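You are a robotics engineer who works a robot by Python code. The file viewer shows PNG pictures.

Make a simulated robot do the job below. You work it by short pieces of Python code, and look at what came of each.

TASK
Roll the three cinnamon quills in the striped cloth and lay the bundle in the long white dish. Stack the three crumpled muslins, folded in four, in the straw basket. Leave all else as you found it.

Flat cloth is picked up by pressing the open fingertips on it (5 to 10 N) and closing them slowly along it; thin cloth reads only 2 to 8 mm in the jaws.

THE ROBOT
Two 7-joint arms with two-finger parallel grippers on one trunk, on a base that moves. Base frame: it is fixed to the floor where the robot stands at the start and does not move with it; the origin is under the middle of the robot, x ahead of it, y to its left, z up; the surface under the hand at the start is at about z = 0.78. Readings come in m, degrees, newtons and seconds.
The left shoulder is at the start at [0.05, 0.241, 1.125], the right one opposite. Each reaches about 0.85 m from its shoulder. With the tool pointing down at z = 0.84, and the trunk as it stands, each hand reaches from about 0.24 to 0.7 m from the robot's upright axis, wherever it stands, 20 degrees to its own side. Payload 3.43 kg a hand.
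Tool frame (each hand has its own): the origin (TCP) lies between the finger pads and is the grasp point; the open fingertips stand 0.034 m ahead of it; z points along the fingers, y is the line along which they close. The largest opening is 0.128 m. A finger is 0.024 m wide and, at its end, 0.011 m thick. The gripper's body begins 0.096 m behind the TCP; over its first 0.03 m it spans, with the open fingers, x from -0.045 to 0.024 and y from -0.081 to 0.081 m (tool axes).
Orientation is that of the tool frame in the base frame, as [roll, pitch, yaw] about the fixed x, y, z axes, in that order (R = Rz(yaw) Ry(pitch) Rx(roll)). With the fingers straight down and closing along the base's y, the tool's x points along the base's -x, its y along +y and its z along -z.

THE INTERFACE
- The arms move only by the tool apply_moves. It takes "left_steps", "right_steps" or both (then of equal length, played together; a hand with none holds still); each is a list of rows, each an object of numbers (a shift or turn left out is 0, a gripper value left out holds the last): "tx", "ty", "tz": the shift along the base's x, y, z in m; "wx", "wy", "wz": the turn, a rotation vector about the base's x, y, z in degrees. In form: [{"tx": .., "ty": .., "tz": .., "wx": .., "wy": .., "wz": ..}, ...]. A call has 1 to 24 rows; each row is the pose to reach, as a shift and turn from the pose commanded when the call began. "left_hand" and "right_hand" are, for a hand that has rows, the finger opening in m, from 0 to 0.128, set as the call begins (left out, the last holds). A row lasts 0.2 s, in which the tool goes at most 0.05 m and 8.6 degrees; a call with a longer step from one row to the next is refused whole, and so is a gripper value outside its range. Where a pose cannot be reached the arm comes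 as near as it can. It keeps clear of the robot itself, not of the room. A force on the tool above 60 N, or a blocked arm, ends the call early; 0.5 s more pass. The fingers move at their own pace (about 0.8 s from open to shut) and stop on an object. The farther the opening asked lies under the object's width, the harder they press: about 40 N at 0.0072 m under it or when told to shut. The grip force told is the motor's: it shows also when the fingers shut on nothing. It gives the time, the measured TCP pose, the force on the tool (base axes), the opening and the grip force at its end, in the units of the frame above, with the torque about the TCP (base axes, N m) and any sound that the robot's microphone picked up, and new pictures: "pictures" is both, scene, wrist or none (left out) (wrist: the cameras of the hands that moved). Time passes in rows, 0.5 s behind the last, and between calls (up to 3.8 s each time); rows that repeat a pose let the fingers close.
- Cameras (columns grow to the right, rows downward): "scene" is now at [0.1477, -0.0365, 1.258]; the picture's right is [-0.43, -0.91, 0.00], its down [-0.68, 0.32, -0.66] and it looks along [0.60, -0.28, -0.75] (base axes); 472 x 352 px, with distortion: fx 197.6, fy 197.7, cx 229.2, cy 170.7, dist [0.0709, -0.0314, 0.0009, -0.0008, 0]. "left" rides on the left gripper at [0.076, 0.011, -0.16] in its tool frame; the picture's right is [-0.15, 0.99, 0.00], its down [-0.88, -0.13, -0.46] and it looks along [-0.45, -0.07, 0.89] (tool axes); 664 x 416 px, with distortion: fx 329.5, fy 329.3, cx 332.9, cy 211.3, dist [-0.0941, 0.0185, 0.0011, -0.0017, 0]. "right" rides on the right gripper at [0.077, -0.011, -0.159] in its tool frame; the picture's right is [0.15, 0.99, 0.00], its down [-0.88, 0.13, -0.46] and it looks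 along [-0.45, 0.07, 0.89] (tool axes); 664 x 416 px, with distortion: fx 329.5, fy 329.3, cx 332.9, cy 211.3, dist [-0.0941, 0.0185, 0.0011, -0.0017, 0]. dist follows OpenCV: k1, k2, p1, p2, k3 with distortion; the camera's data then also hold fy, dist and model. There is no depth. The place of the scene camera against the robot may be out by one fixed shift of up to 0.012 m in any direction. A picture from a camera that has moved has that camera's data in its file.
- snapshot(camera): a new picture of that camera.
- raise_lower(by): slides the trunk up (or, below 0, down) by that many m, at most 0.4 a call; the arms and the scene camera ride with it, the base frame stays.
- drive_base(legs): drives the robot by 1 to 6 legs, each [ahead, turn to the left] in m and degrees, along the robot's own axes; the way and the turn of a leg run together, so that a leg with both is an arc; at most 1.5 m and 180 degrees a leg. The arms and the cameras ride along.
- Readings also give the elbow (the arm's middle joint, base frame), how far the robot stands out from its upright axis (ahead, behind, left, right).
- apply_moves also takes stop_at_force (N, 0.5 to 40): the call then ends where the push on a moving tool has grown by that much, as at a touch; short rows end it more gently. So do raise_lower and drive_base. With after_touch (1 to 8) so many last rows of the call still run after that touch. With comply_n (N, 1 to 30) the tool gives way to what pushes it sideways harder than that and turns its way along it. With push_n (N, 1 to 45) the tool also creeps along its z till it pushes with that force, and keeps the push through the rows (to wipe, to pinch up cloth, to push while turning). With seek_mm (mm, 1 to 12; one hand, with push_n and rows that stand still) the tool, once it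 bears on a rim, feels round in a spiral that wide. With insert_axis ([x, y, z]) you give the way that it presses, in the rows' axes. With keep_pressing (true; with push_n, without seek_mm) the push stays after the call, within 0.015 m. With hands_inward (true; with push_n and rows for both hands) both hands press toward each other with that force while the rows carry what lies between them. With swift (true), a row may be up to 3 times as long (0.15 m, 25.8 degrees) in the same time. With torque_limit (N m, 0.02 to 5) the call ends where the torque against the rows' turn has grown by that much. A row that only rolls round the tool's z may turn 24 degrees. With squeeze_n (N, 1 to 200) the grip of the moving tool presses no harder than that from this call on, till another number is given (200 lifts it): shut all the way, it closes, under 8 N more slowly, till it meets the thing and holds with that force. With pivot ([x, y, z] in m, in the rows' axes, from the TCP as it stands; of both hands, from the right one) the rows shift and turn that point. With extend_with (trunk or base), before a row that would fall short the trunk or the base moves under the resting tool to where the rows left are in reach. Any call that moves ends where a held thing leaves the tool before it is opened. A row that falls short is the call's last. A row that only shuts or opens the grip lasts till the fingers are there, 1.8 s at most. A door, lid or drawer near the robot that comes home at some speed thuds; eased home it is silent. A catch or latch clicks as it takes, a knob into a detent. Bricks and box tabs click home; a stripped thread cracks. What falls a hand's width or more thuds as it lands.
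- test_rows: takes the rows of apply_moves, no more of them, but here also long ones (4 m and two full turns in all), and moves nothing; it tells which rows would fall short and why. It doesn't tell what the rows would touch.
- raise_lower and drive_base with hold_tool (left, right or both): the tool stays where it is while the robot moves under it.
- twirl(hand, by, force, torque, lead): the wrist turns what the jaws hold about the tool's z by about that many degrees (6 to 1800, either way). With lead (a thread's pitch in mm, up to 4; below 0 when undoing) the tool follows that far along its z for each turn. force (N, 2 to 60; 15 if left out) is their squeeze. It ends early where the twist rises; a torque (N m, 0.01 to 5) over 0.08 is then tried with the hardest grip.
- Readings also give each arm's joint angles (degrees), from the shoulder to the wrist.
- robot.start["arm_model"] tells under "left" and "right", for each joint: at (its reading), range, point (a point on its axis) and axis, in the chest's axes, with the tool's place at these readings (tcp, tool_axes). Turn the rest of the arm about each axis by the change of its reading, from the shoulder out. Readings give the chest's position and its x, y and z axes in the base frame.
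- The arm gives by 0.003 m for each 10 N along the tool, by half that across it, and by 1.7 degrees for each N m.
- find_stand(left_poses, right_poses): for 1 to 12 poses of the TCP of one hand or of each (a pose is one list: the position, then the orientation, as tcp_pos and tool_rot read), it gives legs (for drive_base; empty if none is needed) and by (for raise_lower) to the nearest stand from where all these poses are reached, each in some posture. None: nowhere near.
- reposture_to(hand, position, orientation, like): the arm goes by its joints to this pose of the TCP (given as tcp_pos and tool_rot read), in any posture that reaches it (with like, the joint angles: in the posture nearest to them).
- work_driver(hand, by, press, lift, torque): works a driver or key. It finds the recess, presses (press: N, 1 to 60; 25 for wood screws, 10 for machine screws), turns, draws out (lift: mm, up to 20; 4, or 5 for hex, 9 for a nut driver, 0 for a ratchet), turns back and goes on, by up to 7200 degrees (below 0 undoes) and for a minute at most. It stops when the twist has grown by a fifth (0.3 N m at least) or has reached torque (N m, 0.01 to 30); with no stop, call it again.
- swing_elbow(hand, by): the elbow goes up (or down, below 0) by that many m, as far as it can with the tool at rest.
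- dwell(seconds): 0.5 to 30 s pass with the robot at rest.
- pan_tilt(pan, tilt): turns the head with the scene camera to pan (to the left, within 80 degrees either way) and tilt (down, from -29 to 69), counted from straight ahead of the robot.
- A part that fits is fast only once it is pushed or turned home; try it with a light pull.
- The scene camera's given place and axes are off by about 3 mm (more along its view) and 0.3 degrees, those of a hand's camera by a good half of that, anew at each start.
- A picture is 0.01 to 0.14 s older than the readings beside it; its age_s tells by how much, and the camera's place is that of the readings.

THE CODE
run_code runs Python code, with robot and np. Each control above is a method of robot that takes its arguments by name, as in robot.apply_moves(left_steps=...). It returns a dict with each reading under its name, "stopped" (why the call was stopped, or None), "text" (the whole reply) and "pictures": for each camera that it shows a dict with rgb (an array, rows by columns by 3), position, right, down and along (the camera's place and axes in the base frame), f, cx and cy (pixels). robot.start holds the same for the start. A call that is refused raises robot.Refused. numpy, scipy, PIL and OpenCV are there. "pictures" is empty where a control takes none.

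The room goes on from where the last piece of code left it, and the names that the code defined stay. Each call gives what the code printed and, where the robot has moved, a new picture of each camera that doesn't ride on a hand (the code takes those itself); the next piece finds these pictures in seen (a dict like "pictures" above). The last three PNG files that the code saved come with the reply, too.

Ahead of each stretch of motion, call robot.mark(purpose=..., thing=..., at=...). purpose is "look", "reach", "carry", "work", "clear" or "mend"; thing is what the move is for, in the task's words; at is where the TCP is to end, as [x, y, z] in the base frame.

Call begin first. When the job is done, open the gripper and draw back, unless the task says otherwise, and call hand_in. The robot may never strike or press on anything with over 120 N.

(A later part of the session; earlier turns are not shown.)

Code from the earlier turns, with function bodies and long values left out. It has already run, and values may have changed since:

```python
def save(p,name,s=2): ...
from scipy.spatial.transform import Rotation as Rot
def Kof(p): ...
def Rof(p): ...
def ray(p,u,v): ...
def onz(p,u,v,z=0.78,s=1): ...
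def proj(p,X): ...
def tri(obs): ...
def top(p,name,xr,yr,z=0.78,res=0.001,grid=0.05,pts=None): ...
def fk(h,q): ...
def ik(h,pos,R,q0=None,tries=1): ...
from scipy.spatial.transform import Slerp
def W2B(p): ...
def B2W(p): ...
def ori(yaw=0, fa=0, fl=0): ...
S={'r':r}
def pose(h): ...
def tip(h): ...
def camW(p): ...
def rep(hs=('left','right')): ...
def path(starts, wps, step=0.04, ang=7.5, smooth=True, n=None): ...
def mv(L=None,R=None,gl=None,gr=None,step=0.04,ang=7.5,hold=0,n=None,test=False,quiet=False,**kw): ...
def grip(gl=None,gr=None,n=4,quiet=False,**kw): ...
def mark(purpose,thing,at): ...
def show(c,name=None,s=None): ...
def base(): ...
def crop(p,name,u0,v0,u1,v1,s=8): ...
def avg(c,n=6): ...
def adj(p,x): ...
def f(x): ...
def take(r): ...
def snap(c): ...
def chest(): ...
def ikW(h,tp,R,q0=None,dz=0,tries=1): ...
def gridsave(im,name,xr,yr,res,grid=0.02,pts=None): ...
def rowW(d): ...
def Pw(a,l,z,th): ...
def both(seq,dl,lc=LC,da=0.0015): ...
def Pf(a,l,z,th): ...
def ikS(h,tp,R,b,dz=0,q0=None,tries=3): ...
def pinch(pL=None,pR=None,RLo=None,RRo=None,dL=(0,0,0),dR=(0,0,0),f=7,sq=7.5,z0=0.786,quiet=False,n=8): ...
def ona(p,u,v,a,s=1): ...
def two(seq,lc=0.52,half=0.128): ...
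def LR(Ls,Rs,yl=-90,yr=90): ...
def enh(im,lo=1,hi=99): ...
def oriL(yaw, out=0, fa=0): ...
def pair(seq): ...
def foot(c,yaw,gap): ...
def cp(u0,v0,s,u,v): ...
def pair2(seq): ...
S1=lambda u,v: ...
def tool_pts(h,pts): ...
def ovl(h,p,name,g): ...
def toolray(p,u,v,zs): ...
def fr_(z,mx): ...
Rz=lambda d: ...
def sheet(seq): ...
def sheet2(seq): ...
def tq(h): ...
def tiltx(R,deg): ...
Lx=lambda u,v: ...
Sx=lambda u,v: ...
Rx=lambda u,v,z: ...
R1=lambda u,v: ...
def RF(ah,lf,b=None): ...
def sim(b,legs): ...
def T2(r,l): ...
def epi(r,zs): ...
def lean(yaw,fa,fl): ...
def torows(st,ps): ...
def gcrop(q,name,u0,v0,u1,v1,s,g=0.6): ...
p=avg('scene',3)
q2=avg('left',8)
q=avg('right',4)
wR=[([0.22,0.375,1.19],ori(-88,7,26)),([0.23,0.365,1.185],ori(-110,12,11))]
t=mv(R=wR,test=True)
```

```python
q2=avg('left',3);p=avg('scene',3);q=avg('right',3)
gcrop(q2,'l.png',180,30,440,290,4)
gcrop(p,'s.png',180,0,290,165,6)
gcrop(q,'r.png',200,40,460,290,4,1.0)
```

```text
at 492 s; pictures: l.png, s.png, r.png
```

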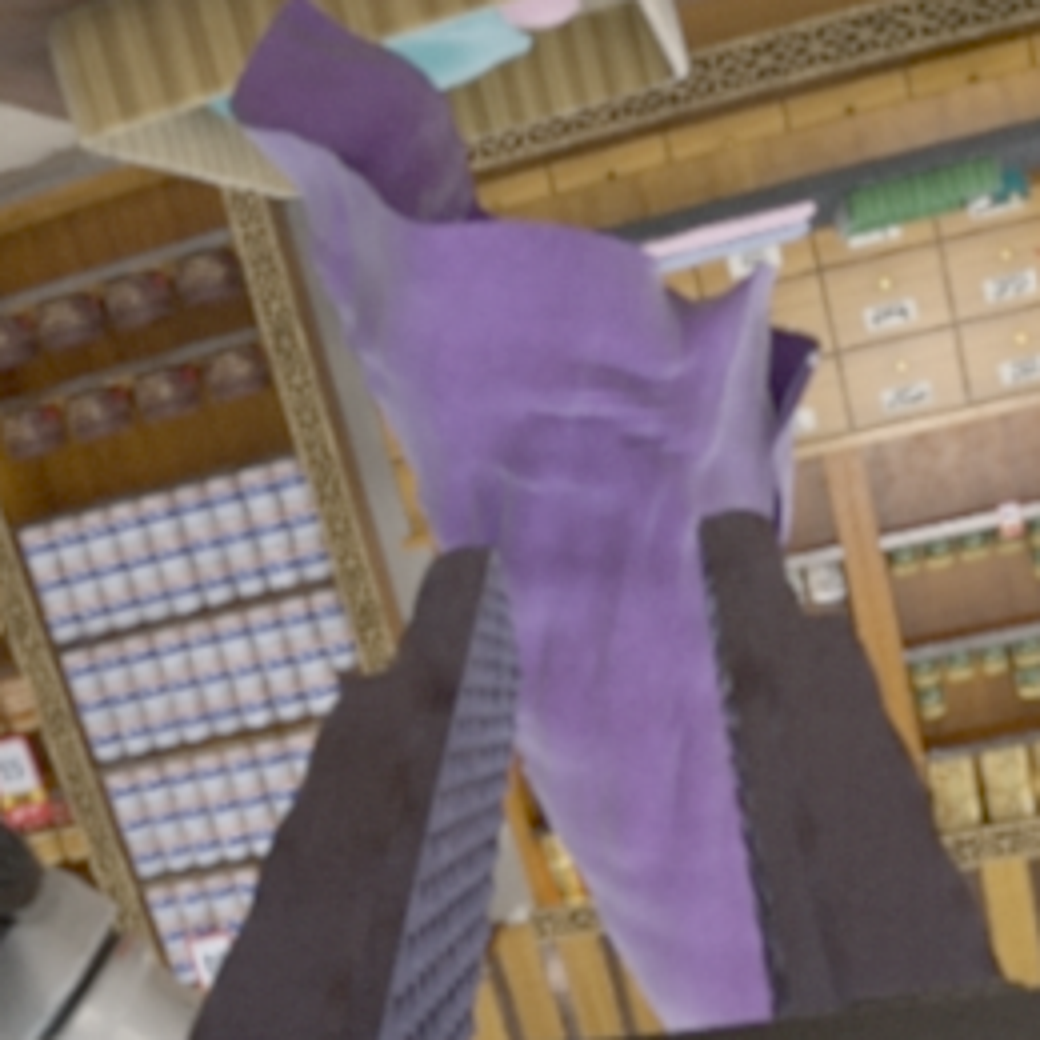

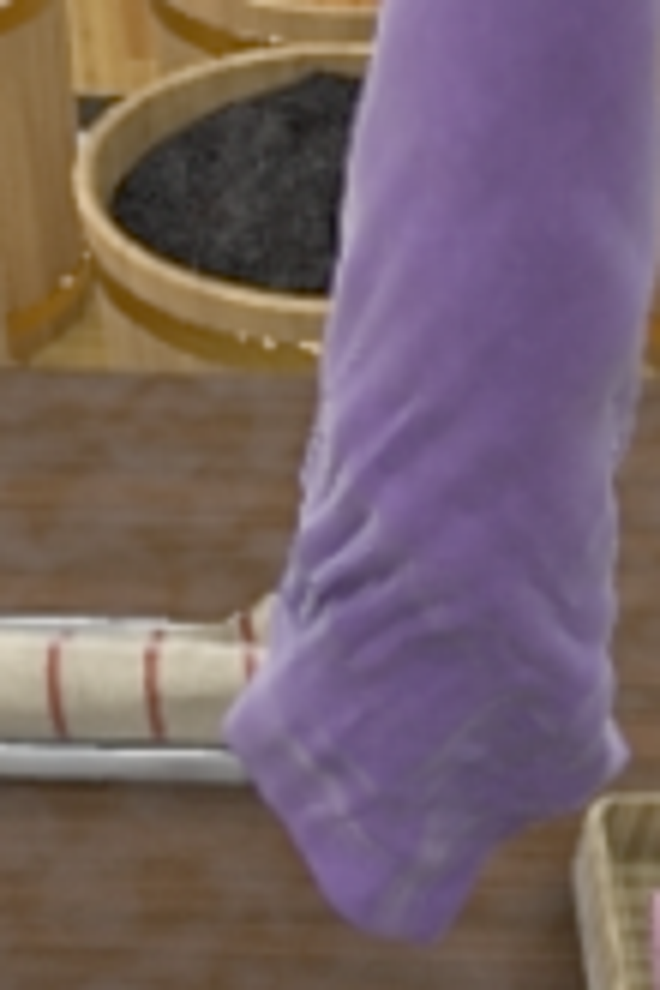

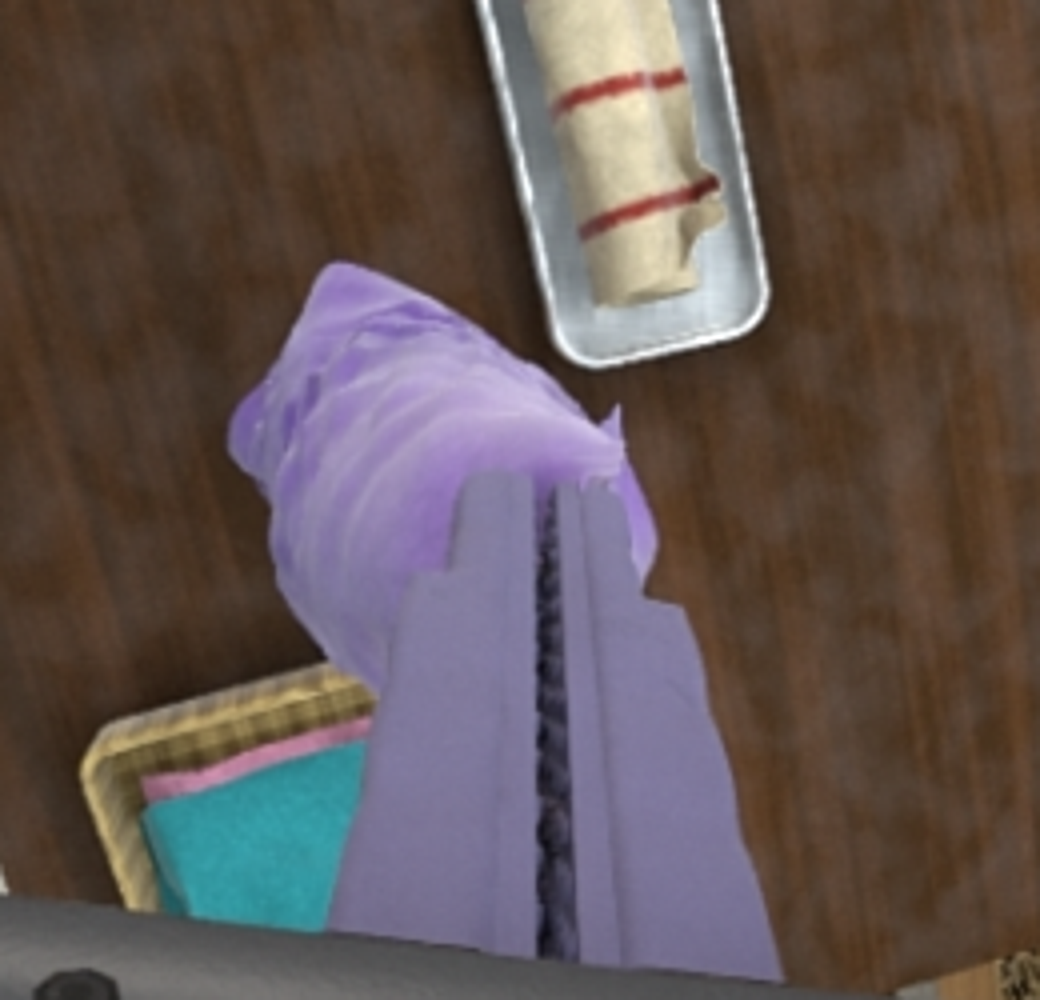

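```python
q2=avg('left',6);q=avg('right',6)
gcrop(q2,'l.png',330,80,410,180,10,0.55)
gcrop(q,'r.png',310,115,390,205,10,1.3)
```

```text
at 492 s; pictures: l.png, r.png
```

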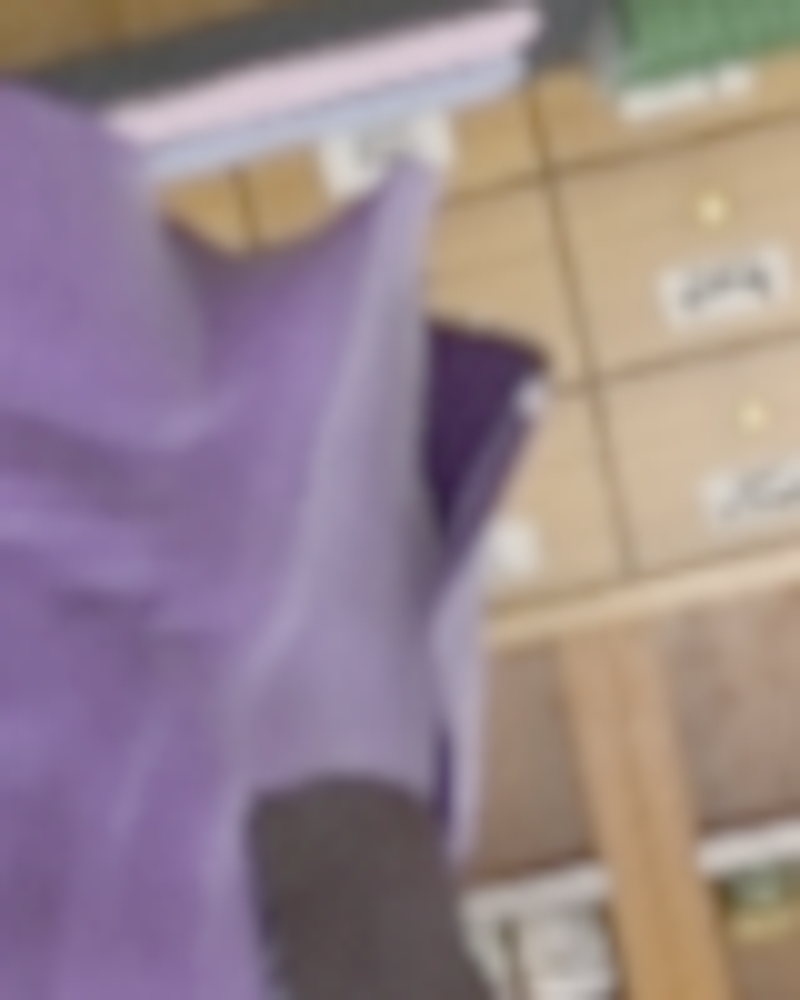

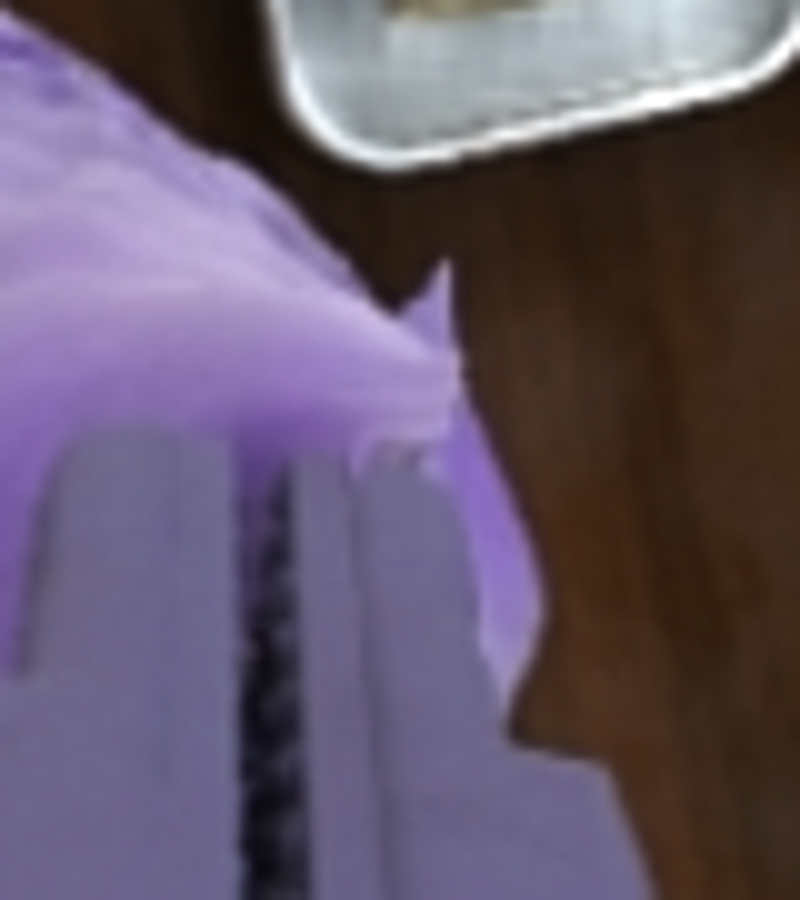

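```python
a=cp(310,115,10,447,260);b=cp(330,80,10,540,385)
print(tri([(q,a[0],a[1],1),(q2,b[0],b[1],1)]))
qr=np.array(S['r']['right_joint angles'])
for pos in ([0.23,0.35,1.17],[0.23,0.32,1.16],[0.25,0.33,1.16]):
  for o in ((-110,0,0),(-118,0,0),(-118,-4,-5),(-125,0,0)):
    print(pos,o,ikW('right',pos,ori(*o),q0=qr)[:2],mv(R=[(pos,ori(*o))],test=True)['text'][:0])
print(onz(p,*cp(180,0,6,430,938),0.84),onz(p,*cp(180,0,6,430,938),0.86))
b=cp(180,30,4,302,0);a=cp(180,0,6,430,938);print(tri([(p,a[0],a[1],1),(q2,b[0],b[1],1)]))
```

```text
(array([0.2956373 , 0.36744896, 0.95894993]), [np.float64(0.0006211043256768655), np.float64(0.0006211043256767726)])
4 rows every row is in reach
[0.23, 0.35, 1.17] (-110, 0, 0) (array([ 136.,    1., -117.,   47.,  140., -105.,  154.]), np.float64(0.0)) 
4 rows every row is in reach
[0.23, 0.35, 1.17] (-118, 0, 0) (array([ 137.,    1., -118.,   47.,  141., -105.,  161.]), np.float64(0.0)) 
5 rows every row is in reach
[0.23, 0.35, 1.17] (-118, -4, -5) (array([ 137.,  -12., -141.,   32.,  158., -112.,  151.]), np.float64(0.0)) 
4 rows every row is in reach
[0.23, 0.35, 1.17] (-125, 0, 0) (array([ 137.,    0., -119.,   47.,  142., -105.,  168.]), np.float64(0.0)) 
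4 rows every row is in reach
[0.23, 0.32, 1.16] (-110, 0, 0) (array([ 137.,    7., -118.,   55.,  139., -103.,  154.]), np.float64(0.0)) 
4 rows every row is in reach
[0.23, 0.32, 1.16] (-118, 0, 0) (array([ 138.,    7., -120.,   55.,  140., -102.,  161.]), np.float64(0.0)) 
5 rows every row is in reach
[0.23, 0.32, 1.16] (-118, -4, -5) (array([ 134.,   -0., -120.,   44.,  139., -111.,  158.]), np.float64(0.0)) 
4 rows every row is in reach
[0.23, 0.32, 1.16] (-125, 0, 0) (array([ 138.,    6., -121.,   55.,  141., -102.,  168.]), np.float64(0.0)) 
4 rows every row is in reach
[0.25, 0.33, 1.16] (-110, 0, 0) (array([ 134.,    2., -119.,   45.,  138., -105.,  150.]), np.float64(0.0)) 
4 rows every row is in reach
[0.25, 0.33, 1.16] (-118, 0, 0) (array([ 134.,    2., -120.,   45.,  139., -105.,  158.]), np.float64(0.0)) 
5 rows every row is in reach
[0.25, 0.33, 1.16] (-118, -4, -5) (array([ 134.,  -11., -143.,   29.,  157., -112.,  147.]), np.float64(0.0)) 
4 rows every row is in reach
[0.25, 0.33, 1.16] (-125, 0, 0) (array([ 135.,    2., -121.,   45.,  140., -105.,  165.]), np.float64(0.0)) 
[0.17197457 0.34390797 0.84      ] [0.1574809 0.346199  0.86     ]
(array([0.17923735, 0.34269967, 0.83032884]), [np.float64(0.00022320954152174575), np.float64(0.00022320954152177318)])
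at 492 s; pictures: scene
```

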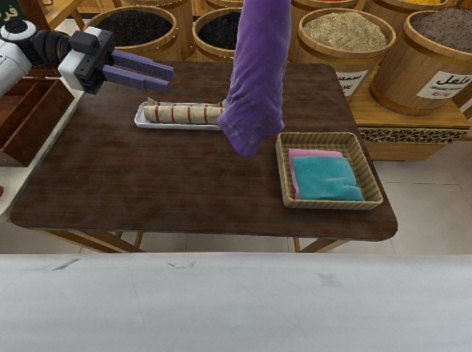

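```python
wR=[([0.22,0.35,1.175],ori(-118,-2,-3))]
wL=[([0.24,0.495,0.985],fr_([0.15,-0.96,-0.2],[-0.1,0,1]))]
t=mv(L=wL,R=wR,test=True)
if 'every row' in t['text']:
    mark('reach','purple muslin',[0.26,0.37,0.96])
    mv(L=wL,R=wR,step=0.015,ang=5)
```

```text
4 rows every row is in reach
t 493.7 stopped: None
left tcp [0.2344 0.5275 0.9919] tip [0.2395 0.4947 0.9849] z [ 0.15 -0.97 -0.21] y [0.99 0.13 0.09] F [-0.3  3.9  1.2] gap 0.0298 gf 0.0 q [51.5, 55.6, -52.6, 92.5, 141.9, -56.2, -81.3]
right tcp [0.2209 0.3517 1.2087] tip [0.2199 0.35   1.1748] z [-0.03 -0.05 -1.  ] y [ 0.88 -0.47 -0.  ] F [0.6 1.6 0.2] gap 0.0018 gf 19.5 q [136.3, -2.0, -118.7, 44.1, 141.0, -109.1, 161.2]
  > left joints allow a turn about the tool's z of: [100.0, -260.0]
  > right joints allow a turn about the tool's z of: [20.0, -340.0]
at 494 s; pictures: scene
```

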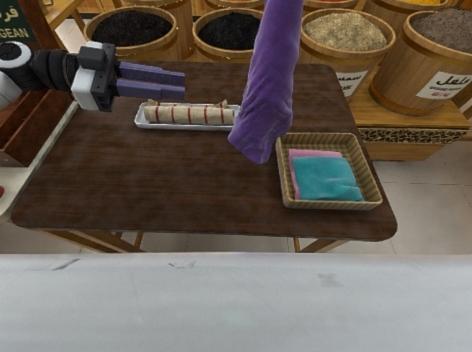

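```python
q2=avg('left',4);p=avg('scene',2);q=avg('right',4)
gcrop(q2,'l.png',180,30,440,290,4)
gcrop(q,'r.png',220,0,440,220,4,1.2)
```

```text
at 495 s; pictures: l.png, r.png
```

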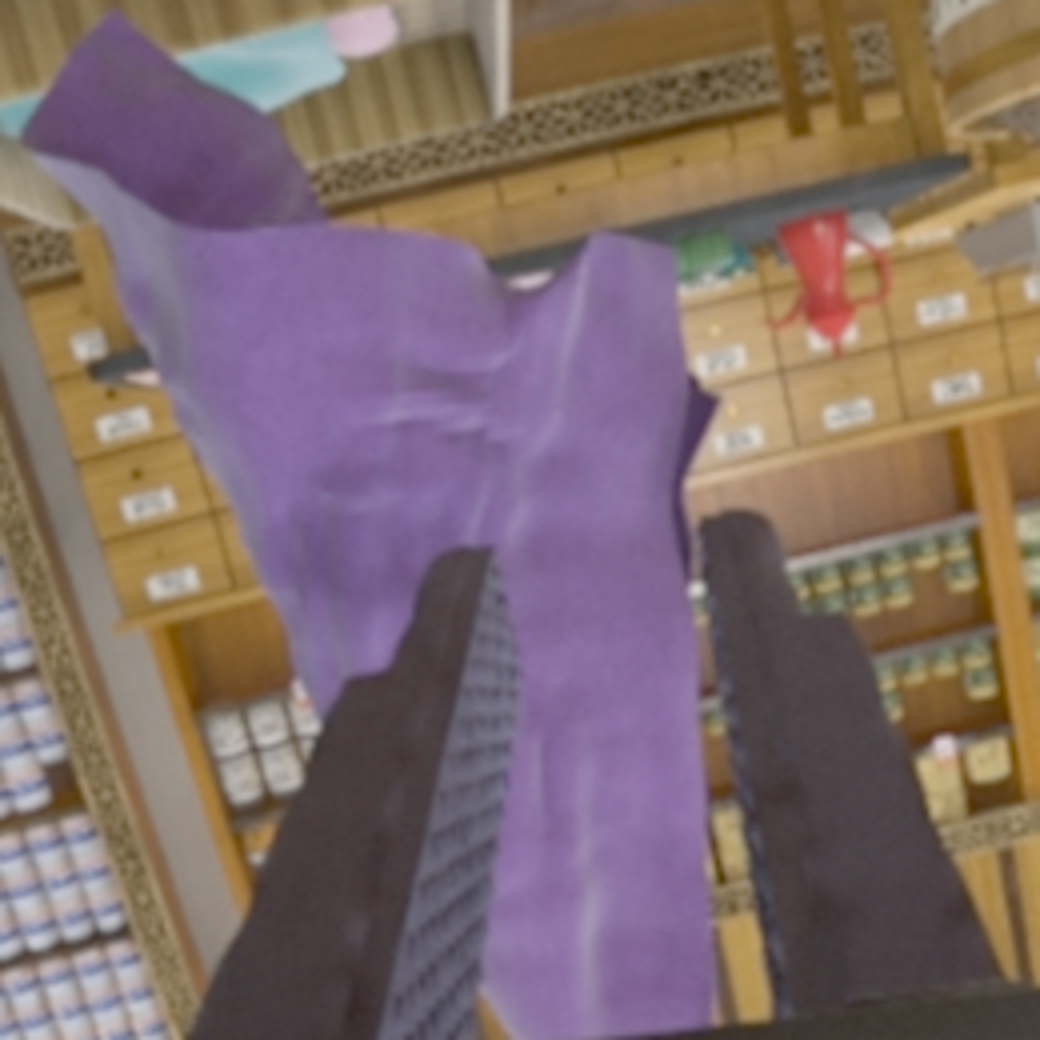

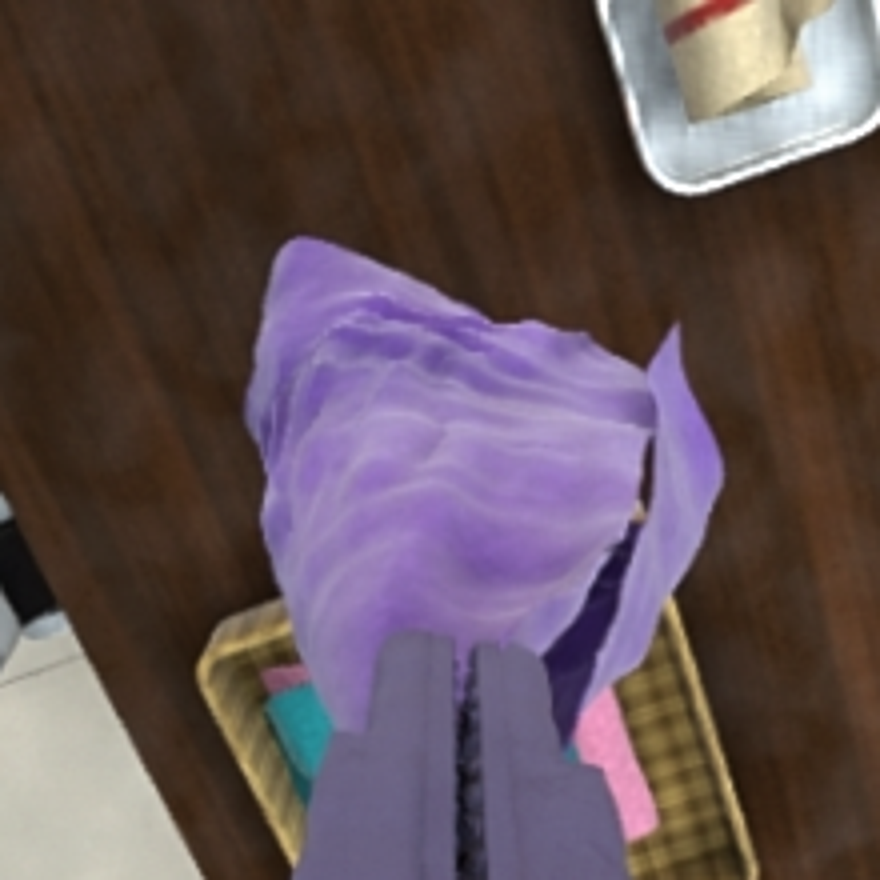

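```python
def T2(r,l):
    a=cp(220,0,4,*r);b=cp(180,30,4,*l)
    X,e=tri([(q,a[0],a[1],1),(q2,b[0],b[1],1)]);return X.round(4),np.round(e,4)
print('corner',T2((678,322),(719,398)))
print('lobe corner',T2((655,378),(675,250)))
print('lobe ridge',T2((587,335),(597,233)))
def epi(r,zs):
    a=cp(220,0,4,*r)
    for z in zs:
        X=onz(q,a[0],a[1],z);print(r,X.round(3),((proj(q2,X).ravel()+.5-[180,30])*4).round(0))
epi((650,372),(0.97,0.98,0.99))
epi((655,395),(0.96,0.97,0.98,0.99))
epi((645,432),(0.98,0.99,1.0))
epi((690,390),(0.96,0.95,0.94))
epi((722,470),(0.96,0.95,0.94))
gcrop(q,'r.png',340,60,420,190,8,1.2)
```

```text
corner (array([0.2876, 0.3574, 0.9632]), array([0.0005, 0.0005]))
lobe corner (array([0.2839, 0.336 , 0.923 ]), array([0.0039, 0.0039]))
lobe ridge (array([0.2649, 0.3544, 0.9161]), array([0.0015, 0.0015]))
(650, 372) [0.276 0.348 0.97 ] [678. 434.]
(650, 372) [0.275 0.35  0.98 ] [686. 472.]
(650, 372) [0.275 0.352 0.99 ] [693. 510.]
(655, 395) [0.276 0.339 0.96 ] [666. 397.]
(655, 395) [0.276 0.341 0.97 ] [673. 434.]
(655, 395) [0.275 0.343 0.98 ] [680. 471.]
(655, 395) [0.274 0.346 0.99 ] [688. 508.]
(645, 432) [0.269 0.334 0.98 ] [656. 474.]
(645, 432) [0.269 0.337 0.99 ] [664. 511.]
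(645, 432) [0.269 0.339 1.   ] [671. 547.]
(690, 390) [0.287 0.337 0.96 ] [701. 388.]
(690, 390) [0.287 0.334 0.95 ] [695. 351.]
(690, 390) [0.288 0.332 0.94 ] [689. 314.]
(722, 470) [0.29 0.31 0.96] [697. 387.]
(722, 470) [0.291 0.307 0.95 ] [691. 353.]
(722, 470) [0.292 0.304 0.94 ] [685. 319.]
at 495 s; pictures: r.png
```

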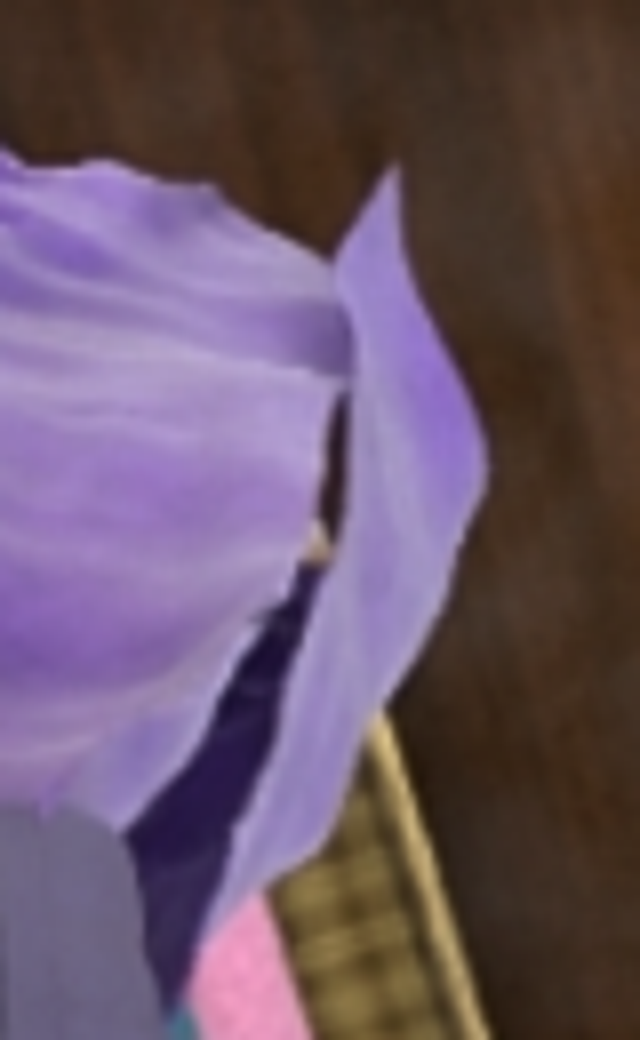

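```python
qr=np.array(S['r']['right_joint angles'])
def oriG(th,gx,gy):
    t=np.radians(th);xh=-np.array([np.cos(t),np.sin(t)]);yh=np.array([xh[1],-xh[0]])
    v=-np.degrees(gx)*xh-np.degrees(gy)*yh
    return ori(th,v[0],v[1])
print(oriG(-110,0.2,0.1).round(2))
for pos in ([0.17,0.35,1.175],[0.15,0.34,1.17],[0.13,0.34,1.17]):
  for o in ((-110,0.2,0.1),(-110,0.2,0.0),(-110,0.15,0.05)):
    print(pos,o,ikW('right',pos,oriG(*o),q0=qr)[:2]);mv(R=[(pos,oriG(*o))],test=True)
```

```text
[[ 0.33  0.93 -0.16]
 [ 0.92 -0.35 -0.15]
 [-0.2  -0.1  -0.98]]
[0.17, 0.35, 1.175] (-110, 0.2, 0.1) (array([ 144.,   -9., -137.,   47.,  161., -112.,  149.]), np.float64(1.9))
2 rows every row is in reach
[0.17, 0.35, 1.175] (-110, 0.2, 0.0) (array([ 141.,   -3., -119.,   53.,  143., -112.,  159.]), np.float64(0.0))
2 rows every row is in reach
[0.17, 0.35, 1.175] (-110, 0.15, 0.05) (array([ 139.,   -1., -116.,   53.,  143., -112.,  160.]), np.float64(0.0))
2 rows every row is in reach
[0.15, 0.34, 1.17] (-110, 0.2, 0.1) (array([ 142.,   -0., -121.,   57.,  149., -112.,  159.]), np.float64(0.0))
2 rows every row is in reach
[0.15, 0.34, 1.17] (-110, 0.2, 0.0) (array([ 143.,    1., -116.,   62.,  143., -110.,  163.]), np.float64(0.0))
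2 rows every row is in reach
[0.15, 0.34, 1.17] (-110, 0.15, 0.05) (array([ 142.,    4., -115.,   63.,  144., -109.,  163.]), np.float64(0.0))
2 rows every row is in reach
[0.13, 0.34, 1.17] (-110, 0.2, 0.1) (array([ 142.,    3., -115.,   63.,  147., -112.,  165.]), np.float64(0.0))
4 rows every row is in reach
[0.13, 0.34, 1.17] (-110, 0.2, 0.0) (array([ 145.,    3., -115.,   68.,  144., -108.,  166.]), np.float64(0.0))
4 rows every row is in reach
[0.13, 0.34, 1.17] (-110, 0.15, 0.05) (array([ 144.,    6., -115.,   68.,  146., -107.,  166.]), np.float64(0.0))
4 rows every row is in reach
at 495 s; pictures: scene
```

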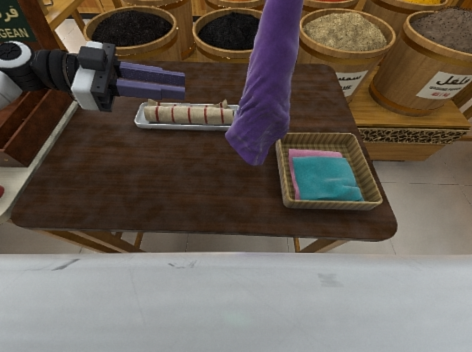

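```python
wR=[([0.165,0.35,1.175],oriG(-108,0.21,0.1))]
t=mv(R=wR,test=True)
if 'every row' in t['text']:
    mark('work','purple muslin',wR[-1][0])
    mv(R=wR,step=0.012,ang=4)
```

```text
2 rows every row is in reach
t 496.5 stopped: None
right tcp [0.1708 0.3549 1.2084] tip [0.1652 0.3493 1.1753] z [-0.16 -0.16 -0.97] y [ 0.94 -0.32 -0.11] F [ 1.2 -0.8 -0.2] gap 0.0018 gf 20.0 q [140.8, -6.3, -126.4, 46.7, 151.8, -115.3, 152.1]
  > right joints allow a turn about the tool's z of: [20.0, -320.0]
at 497 s; pictures: scene
```

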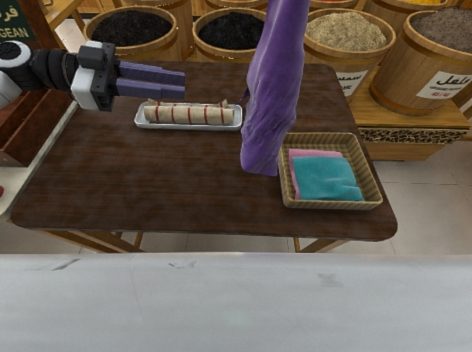

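```python
q2=avg('left',4);p=avg('scene',2);q=avg('right',4)
gcrop(q2,'l.png',130,30,390,290,4)
gcrop(q,'r.png',220,0,440,220,4,1.2)
```

```text
at 500 s; pictures: l.png, r.png
```

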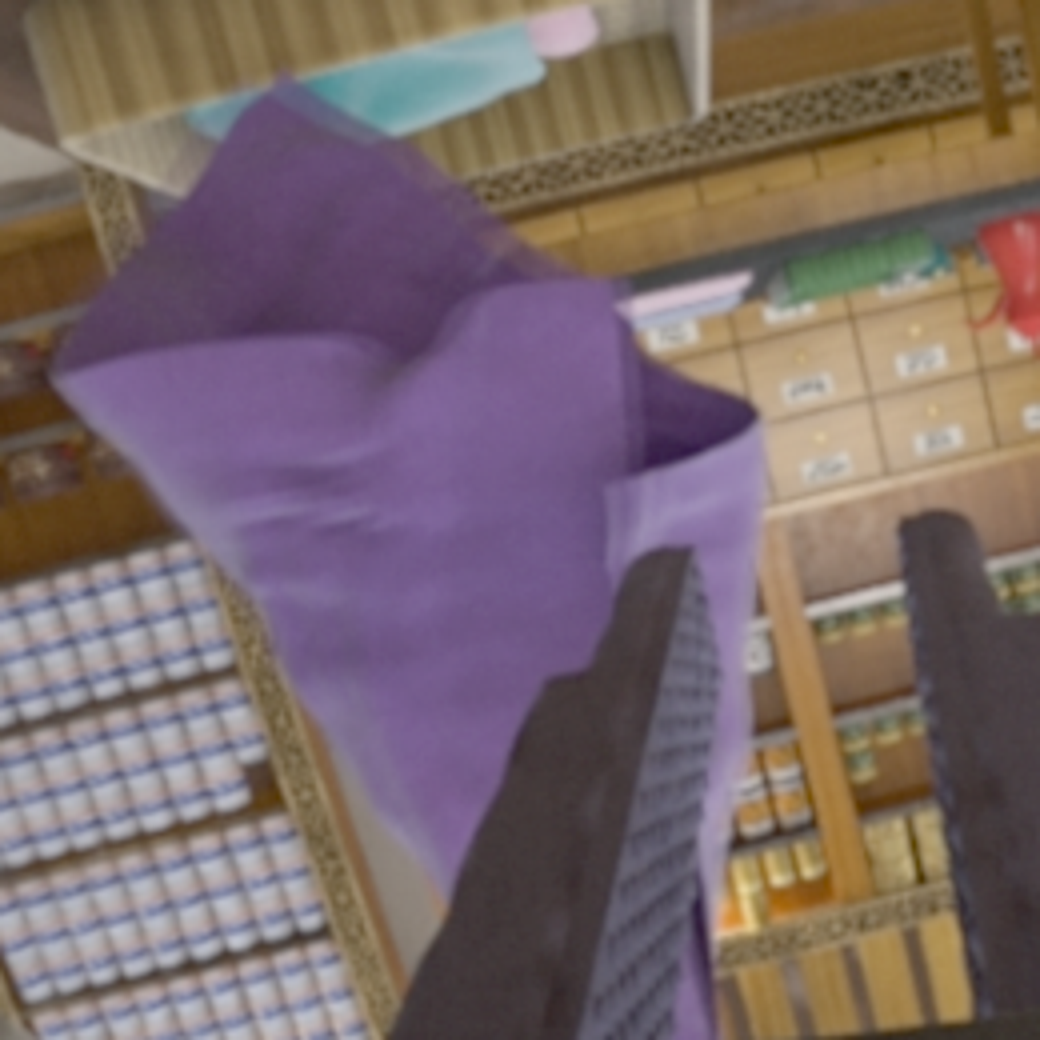

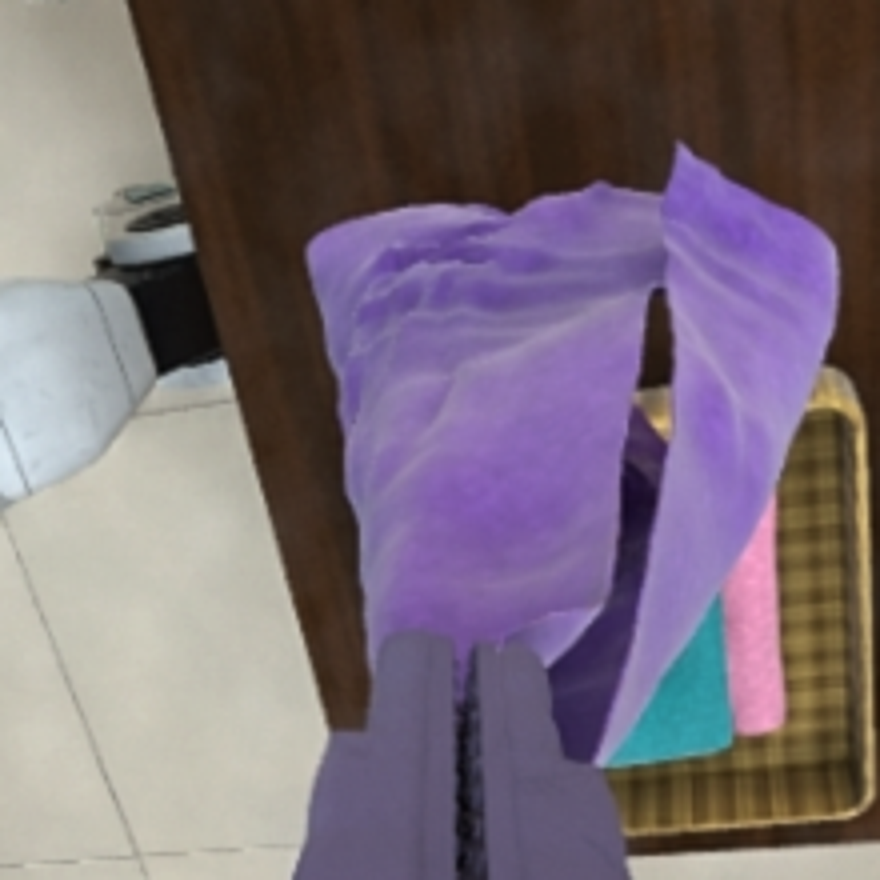

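```python
q2=avg('left',4);q=avg('right',4)
gcrop(q2,'l.png',250,100,340,190,10,0.6)
gcrop(q,'r.png',350,20,440,110,10,1.2)
```

```text
at 500 s; pictures: l.png, r.png
```

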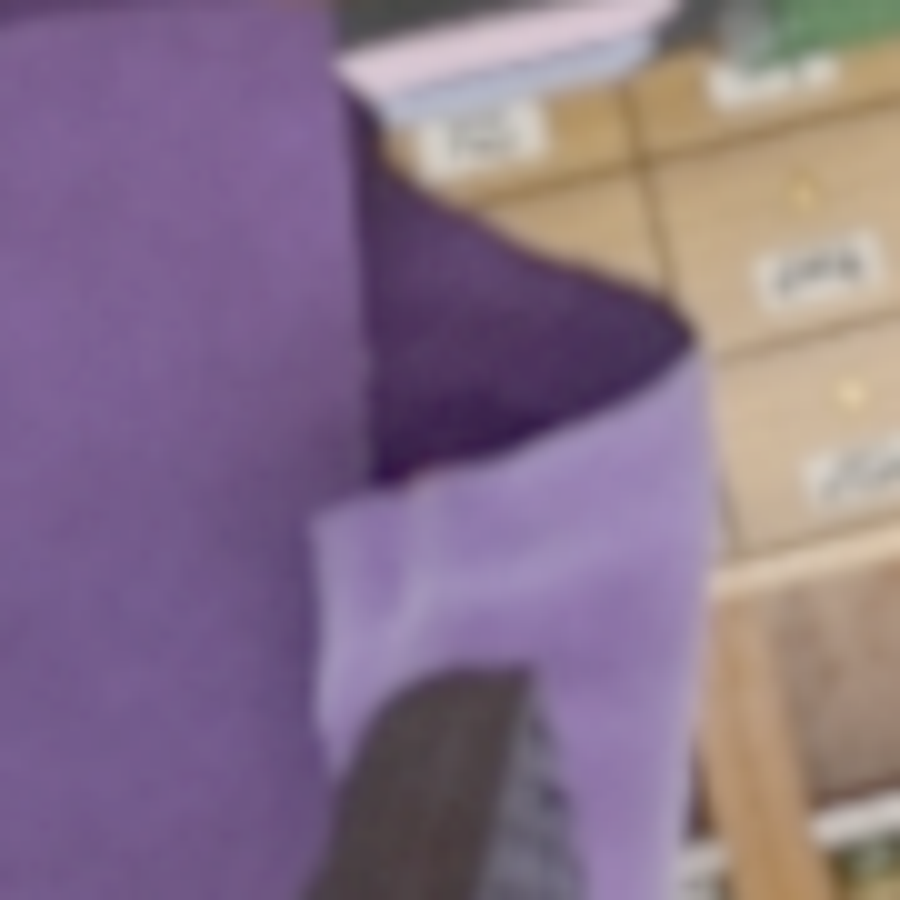

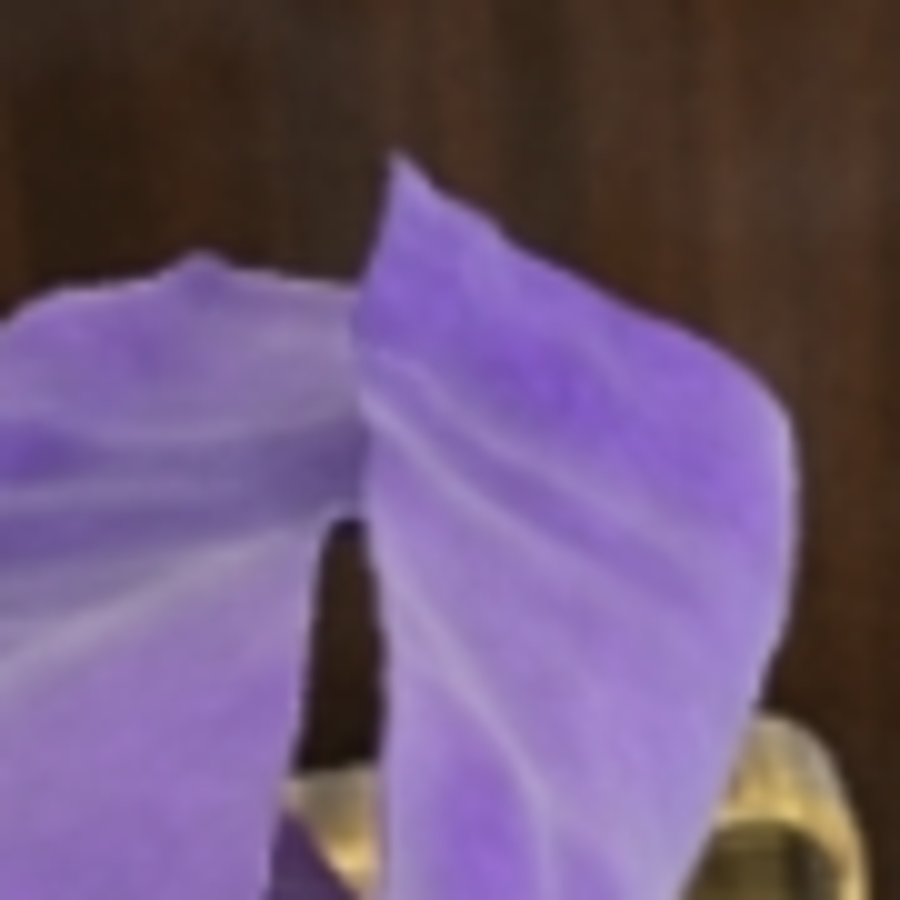

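```python
def T2(r,l):
    a=cp(350,20,10,*r);b=cp(250,100,10,*l)
    X,e=tri([(q,a[0],a[1],1),(q2,b[0],b[1],1)]);return X.round(4),np.round(e,4)
C=T2((398,150),(312,520));print('corner',C)
print('hem',T2((352,340),(320,715)))
print('edge',T2((500,225),(430,475)),T2((700,340),(640,400)),T2((790,440),(700,345)))
def epi(r,zs):
    a=cp(350,20,10,*r)
    for z in zs:
        X=onz(q,a[0],a[1],z);print(r,X.round(3),((proj(q2,X).ravel()+.5-[250,100])*10).round(0))
epi((330,520),(0.96,0.97,0.98,0.99))
epi((200,400),(0.94,0.95,0.96,0.97))
epi((50,400),(0.94,0.95,0.96,0.97))
```

```text
corner (array([0.2052, 0.3944, 0.9647]), array([0.0004, 0.0004]))
hem (array([0.1995, 0.3798, 0.9836]), array([0.0009, 0.0009]))
edge (array([0.2157, 0.3853, 0.9637]), array([0.001, 0.001])) (array([0.2366, 0.3705, 0.962 ]), array([0.0015, 0.0015])) (array([0.2452, 0.3578, 0.9585]), array([0.0006, 0.0006]))
(330, 520) [0.194 0.356 0.96 ] [206. 483.]
(330, 520) [0.194 0.359 0.97 ] [234. 579.]
(330, 520) [0.194 0.361 0.98 ] [262. 676.]
(330, 520) [0.195 0.364 0.99 ] [291. 773.]
(200, 400) [0.179 0.367 0.94 ] [ -1. 324.]
(200, 400) [0.18  0.369 0.95 ] [ 32. 423.]
(200, 400) [0.181 0.371 0.96 ] [ 65. 522.]
(200, 400) [0.181 0.373 0.97 ] [ 98. 622.]
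(50, 400) [0.162 0.369 0.94 ] [-179.  368.]
(50, 400) [0.163 0.371 0.95 ] [-141.  467.]
(50, 400) [0.164 0.373 0.96 ] [-104.  566.]
(50, 400) [0.165 0.375 0.97 ] [-67. 665.]
at 500 s; pictures: none, as the robot has not moved
```

```python
C=np.array([0.2052,0.3944,0.9647]);u2=np.array([0.73,-0.67,-0.12]);u2/=np.linalg.norm(u2)
RLg=fr_(u2,[-0.22,-0.45,0.86]);print(RLg.round(2))
G=C+0.022*np.array([0.78,-0.62,-0.07])+0.012*np.array([-0.23,-0.59,0.77])+0.002*RLg[:,1];print(G)
Rm=Slerp([0,1],Rot.from_matrix([pose('left')[1],RLg]))(0.7).as_matrix()
w=[(G-0.085*u2+[0.015,0.02,0],Rm),(G-0.062*u2,RLg),(G-0.042*u2,RLg)]
t=mv(L=w+[(G,RLg)],test=True);print(ikW('left',G,RLg))
if 'every row' in t['text']:
    mark('reach','purple muslin',G)
    mv(L=w,gl=0.024,step=0.02,ang=7.5)
    q2=avg('left',3);ovl('left',q2,'l.png',0.024)
    q=avg('right',3);gcrop(q,'r.png',280,0,460,160,5,1.2)
```

```text
[[ 0.25  0.63  0.73]
 [ 0.43  0.61 -0.67]
 [-0.87  0.48 -0.12]]
[0.22086976 0.37489173 0.97335887]
9 rows every row is in reach
(array([  62.,   49.,  -89.,  132.,  161.,   40., -123.]), np.float64(0.0), array([-0.04,  0.85,  1.03]))
t 502.9 stopped: None
left tcp [0.1656 0.4254 0.9824] tip [0.1905 0.4027 0.9782] z [ 0.73 -0.67 -0.12] y [0.63 0.6  0.48] F [0.7 3.4 1. ] gap 0.0248 gf 0.0 q [97.6, 48.6, -128.9, 139.6, 145.0, 51.1, -92.6]
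  > left joints allow a turn about the tool's z of: [90.0, -300.0]
at 503 s; pictures: scene, l.png, r.png
```

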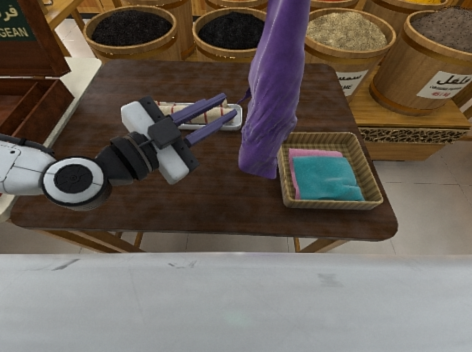

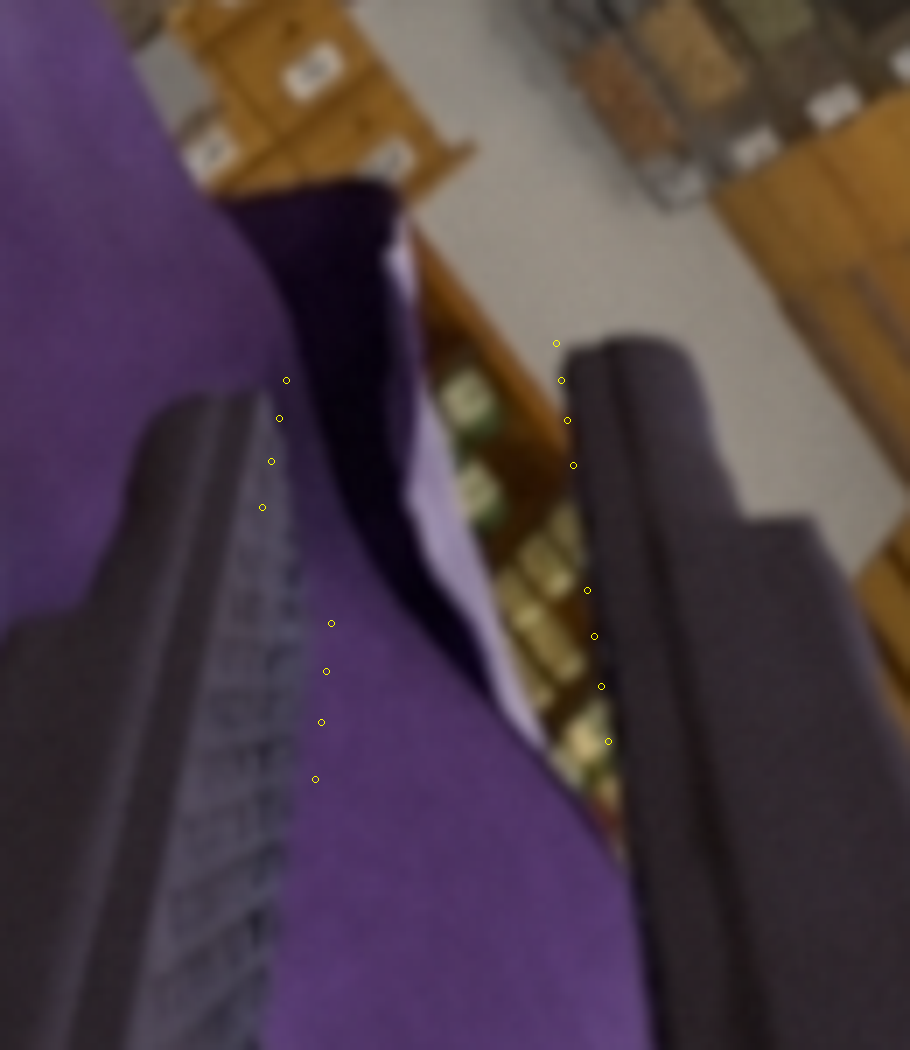

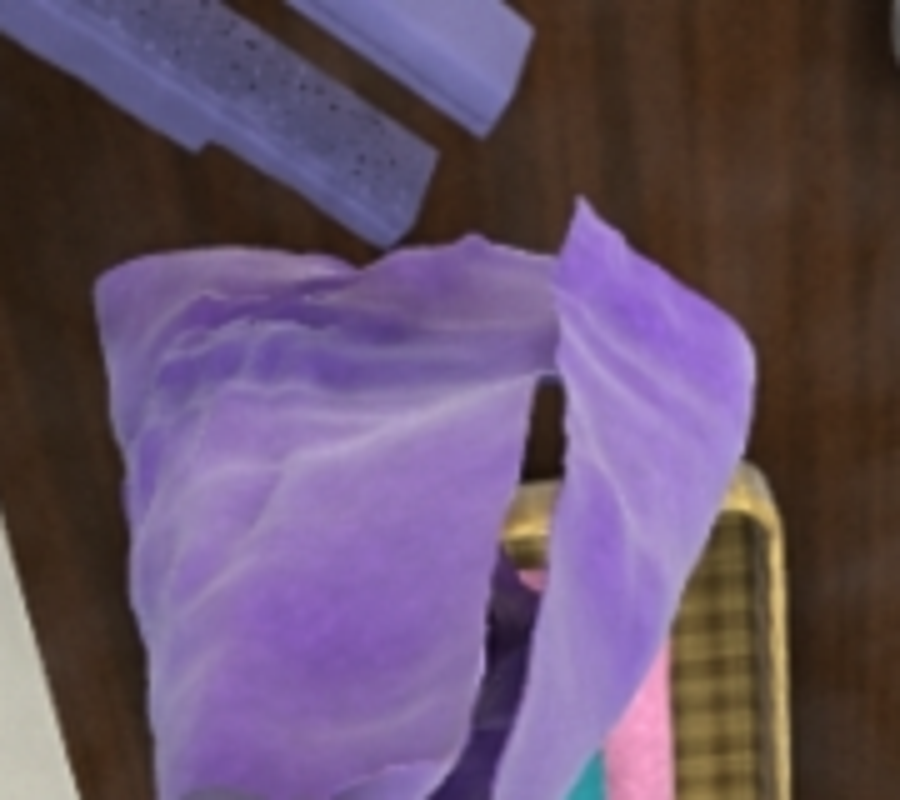

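```python
a=cp(280,0,5,581,197);b=cp(270,110,7,388,258)
X,e=tri([(q,a[0],a[1],1),(q2,b[0],b[1],1)]);print(X,e)
P,R_=pose('left');loc=R_.T@(X-tip('left'));print('corner in tool',loc)
G=tip('left')+R_@np.array([np.clip(loc[0]-0.012,-0.006,0.006),np.clip(loc[1]+0.004,-0.002,0.005),np.clip(loc[2]+0.02,0.03,0.045)])
print(G)
mv(L=[(G,RLg)],step=0.012)
q2=avg('left',2);ovl('left',q2,'l.png',0.025)
q=avg('right',2);gcrop(q,'r.png',280,0,460,160,5,1.2)
```

```text
[0.21128445 0.38879269 0.96119963] [np.float64(0.0003701859856077422), np.float64(0.00037018598560769684)]
corner in tool [ 0.01400363 -0.00341083  0.02661666]
[0.22427715 0.3737138  0.97128745]
t 504.4 stopped: None
left tcp [0.1995 0.3967 0.9756] tip [0.2244 0.3739 0.9715] z [ 0.73 -0.67 -0.12] y [0.63 0.6  0.48] F [ 0.6  2.8 -0.4] gap 0.0248 gf 0.0 q [95.9, 40.8, -125.3, 131.6, 148.2, 50.6, -90.7]
  > left joints allow a turn about the tool's z of: [100.0, -300.0]
at 505 s; pictures: scene, l.png, r.png
```

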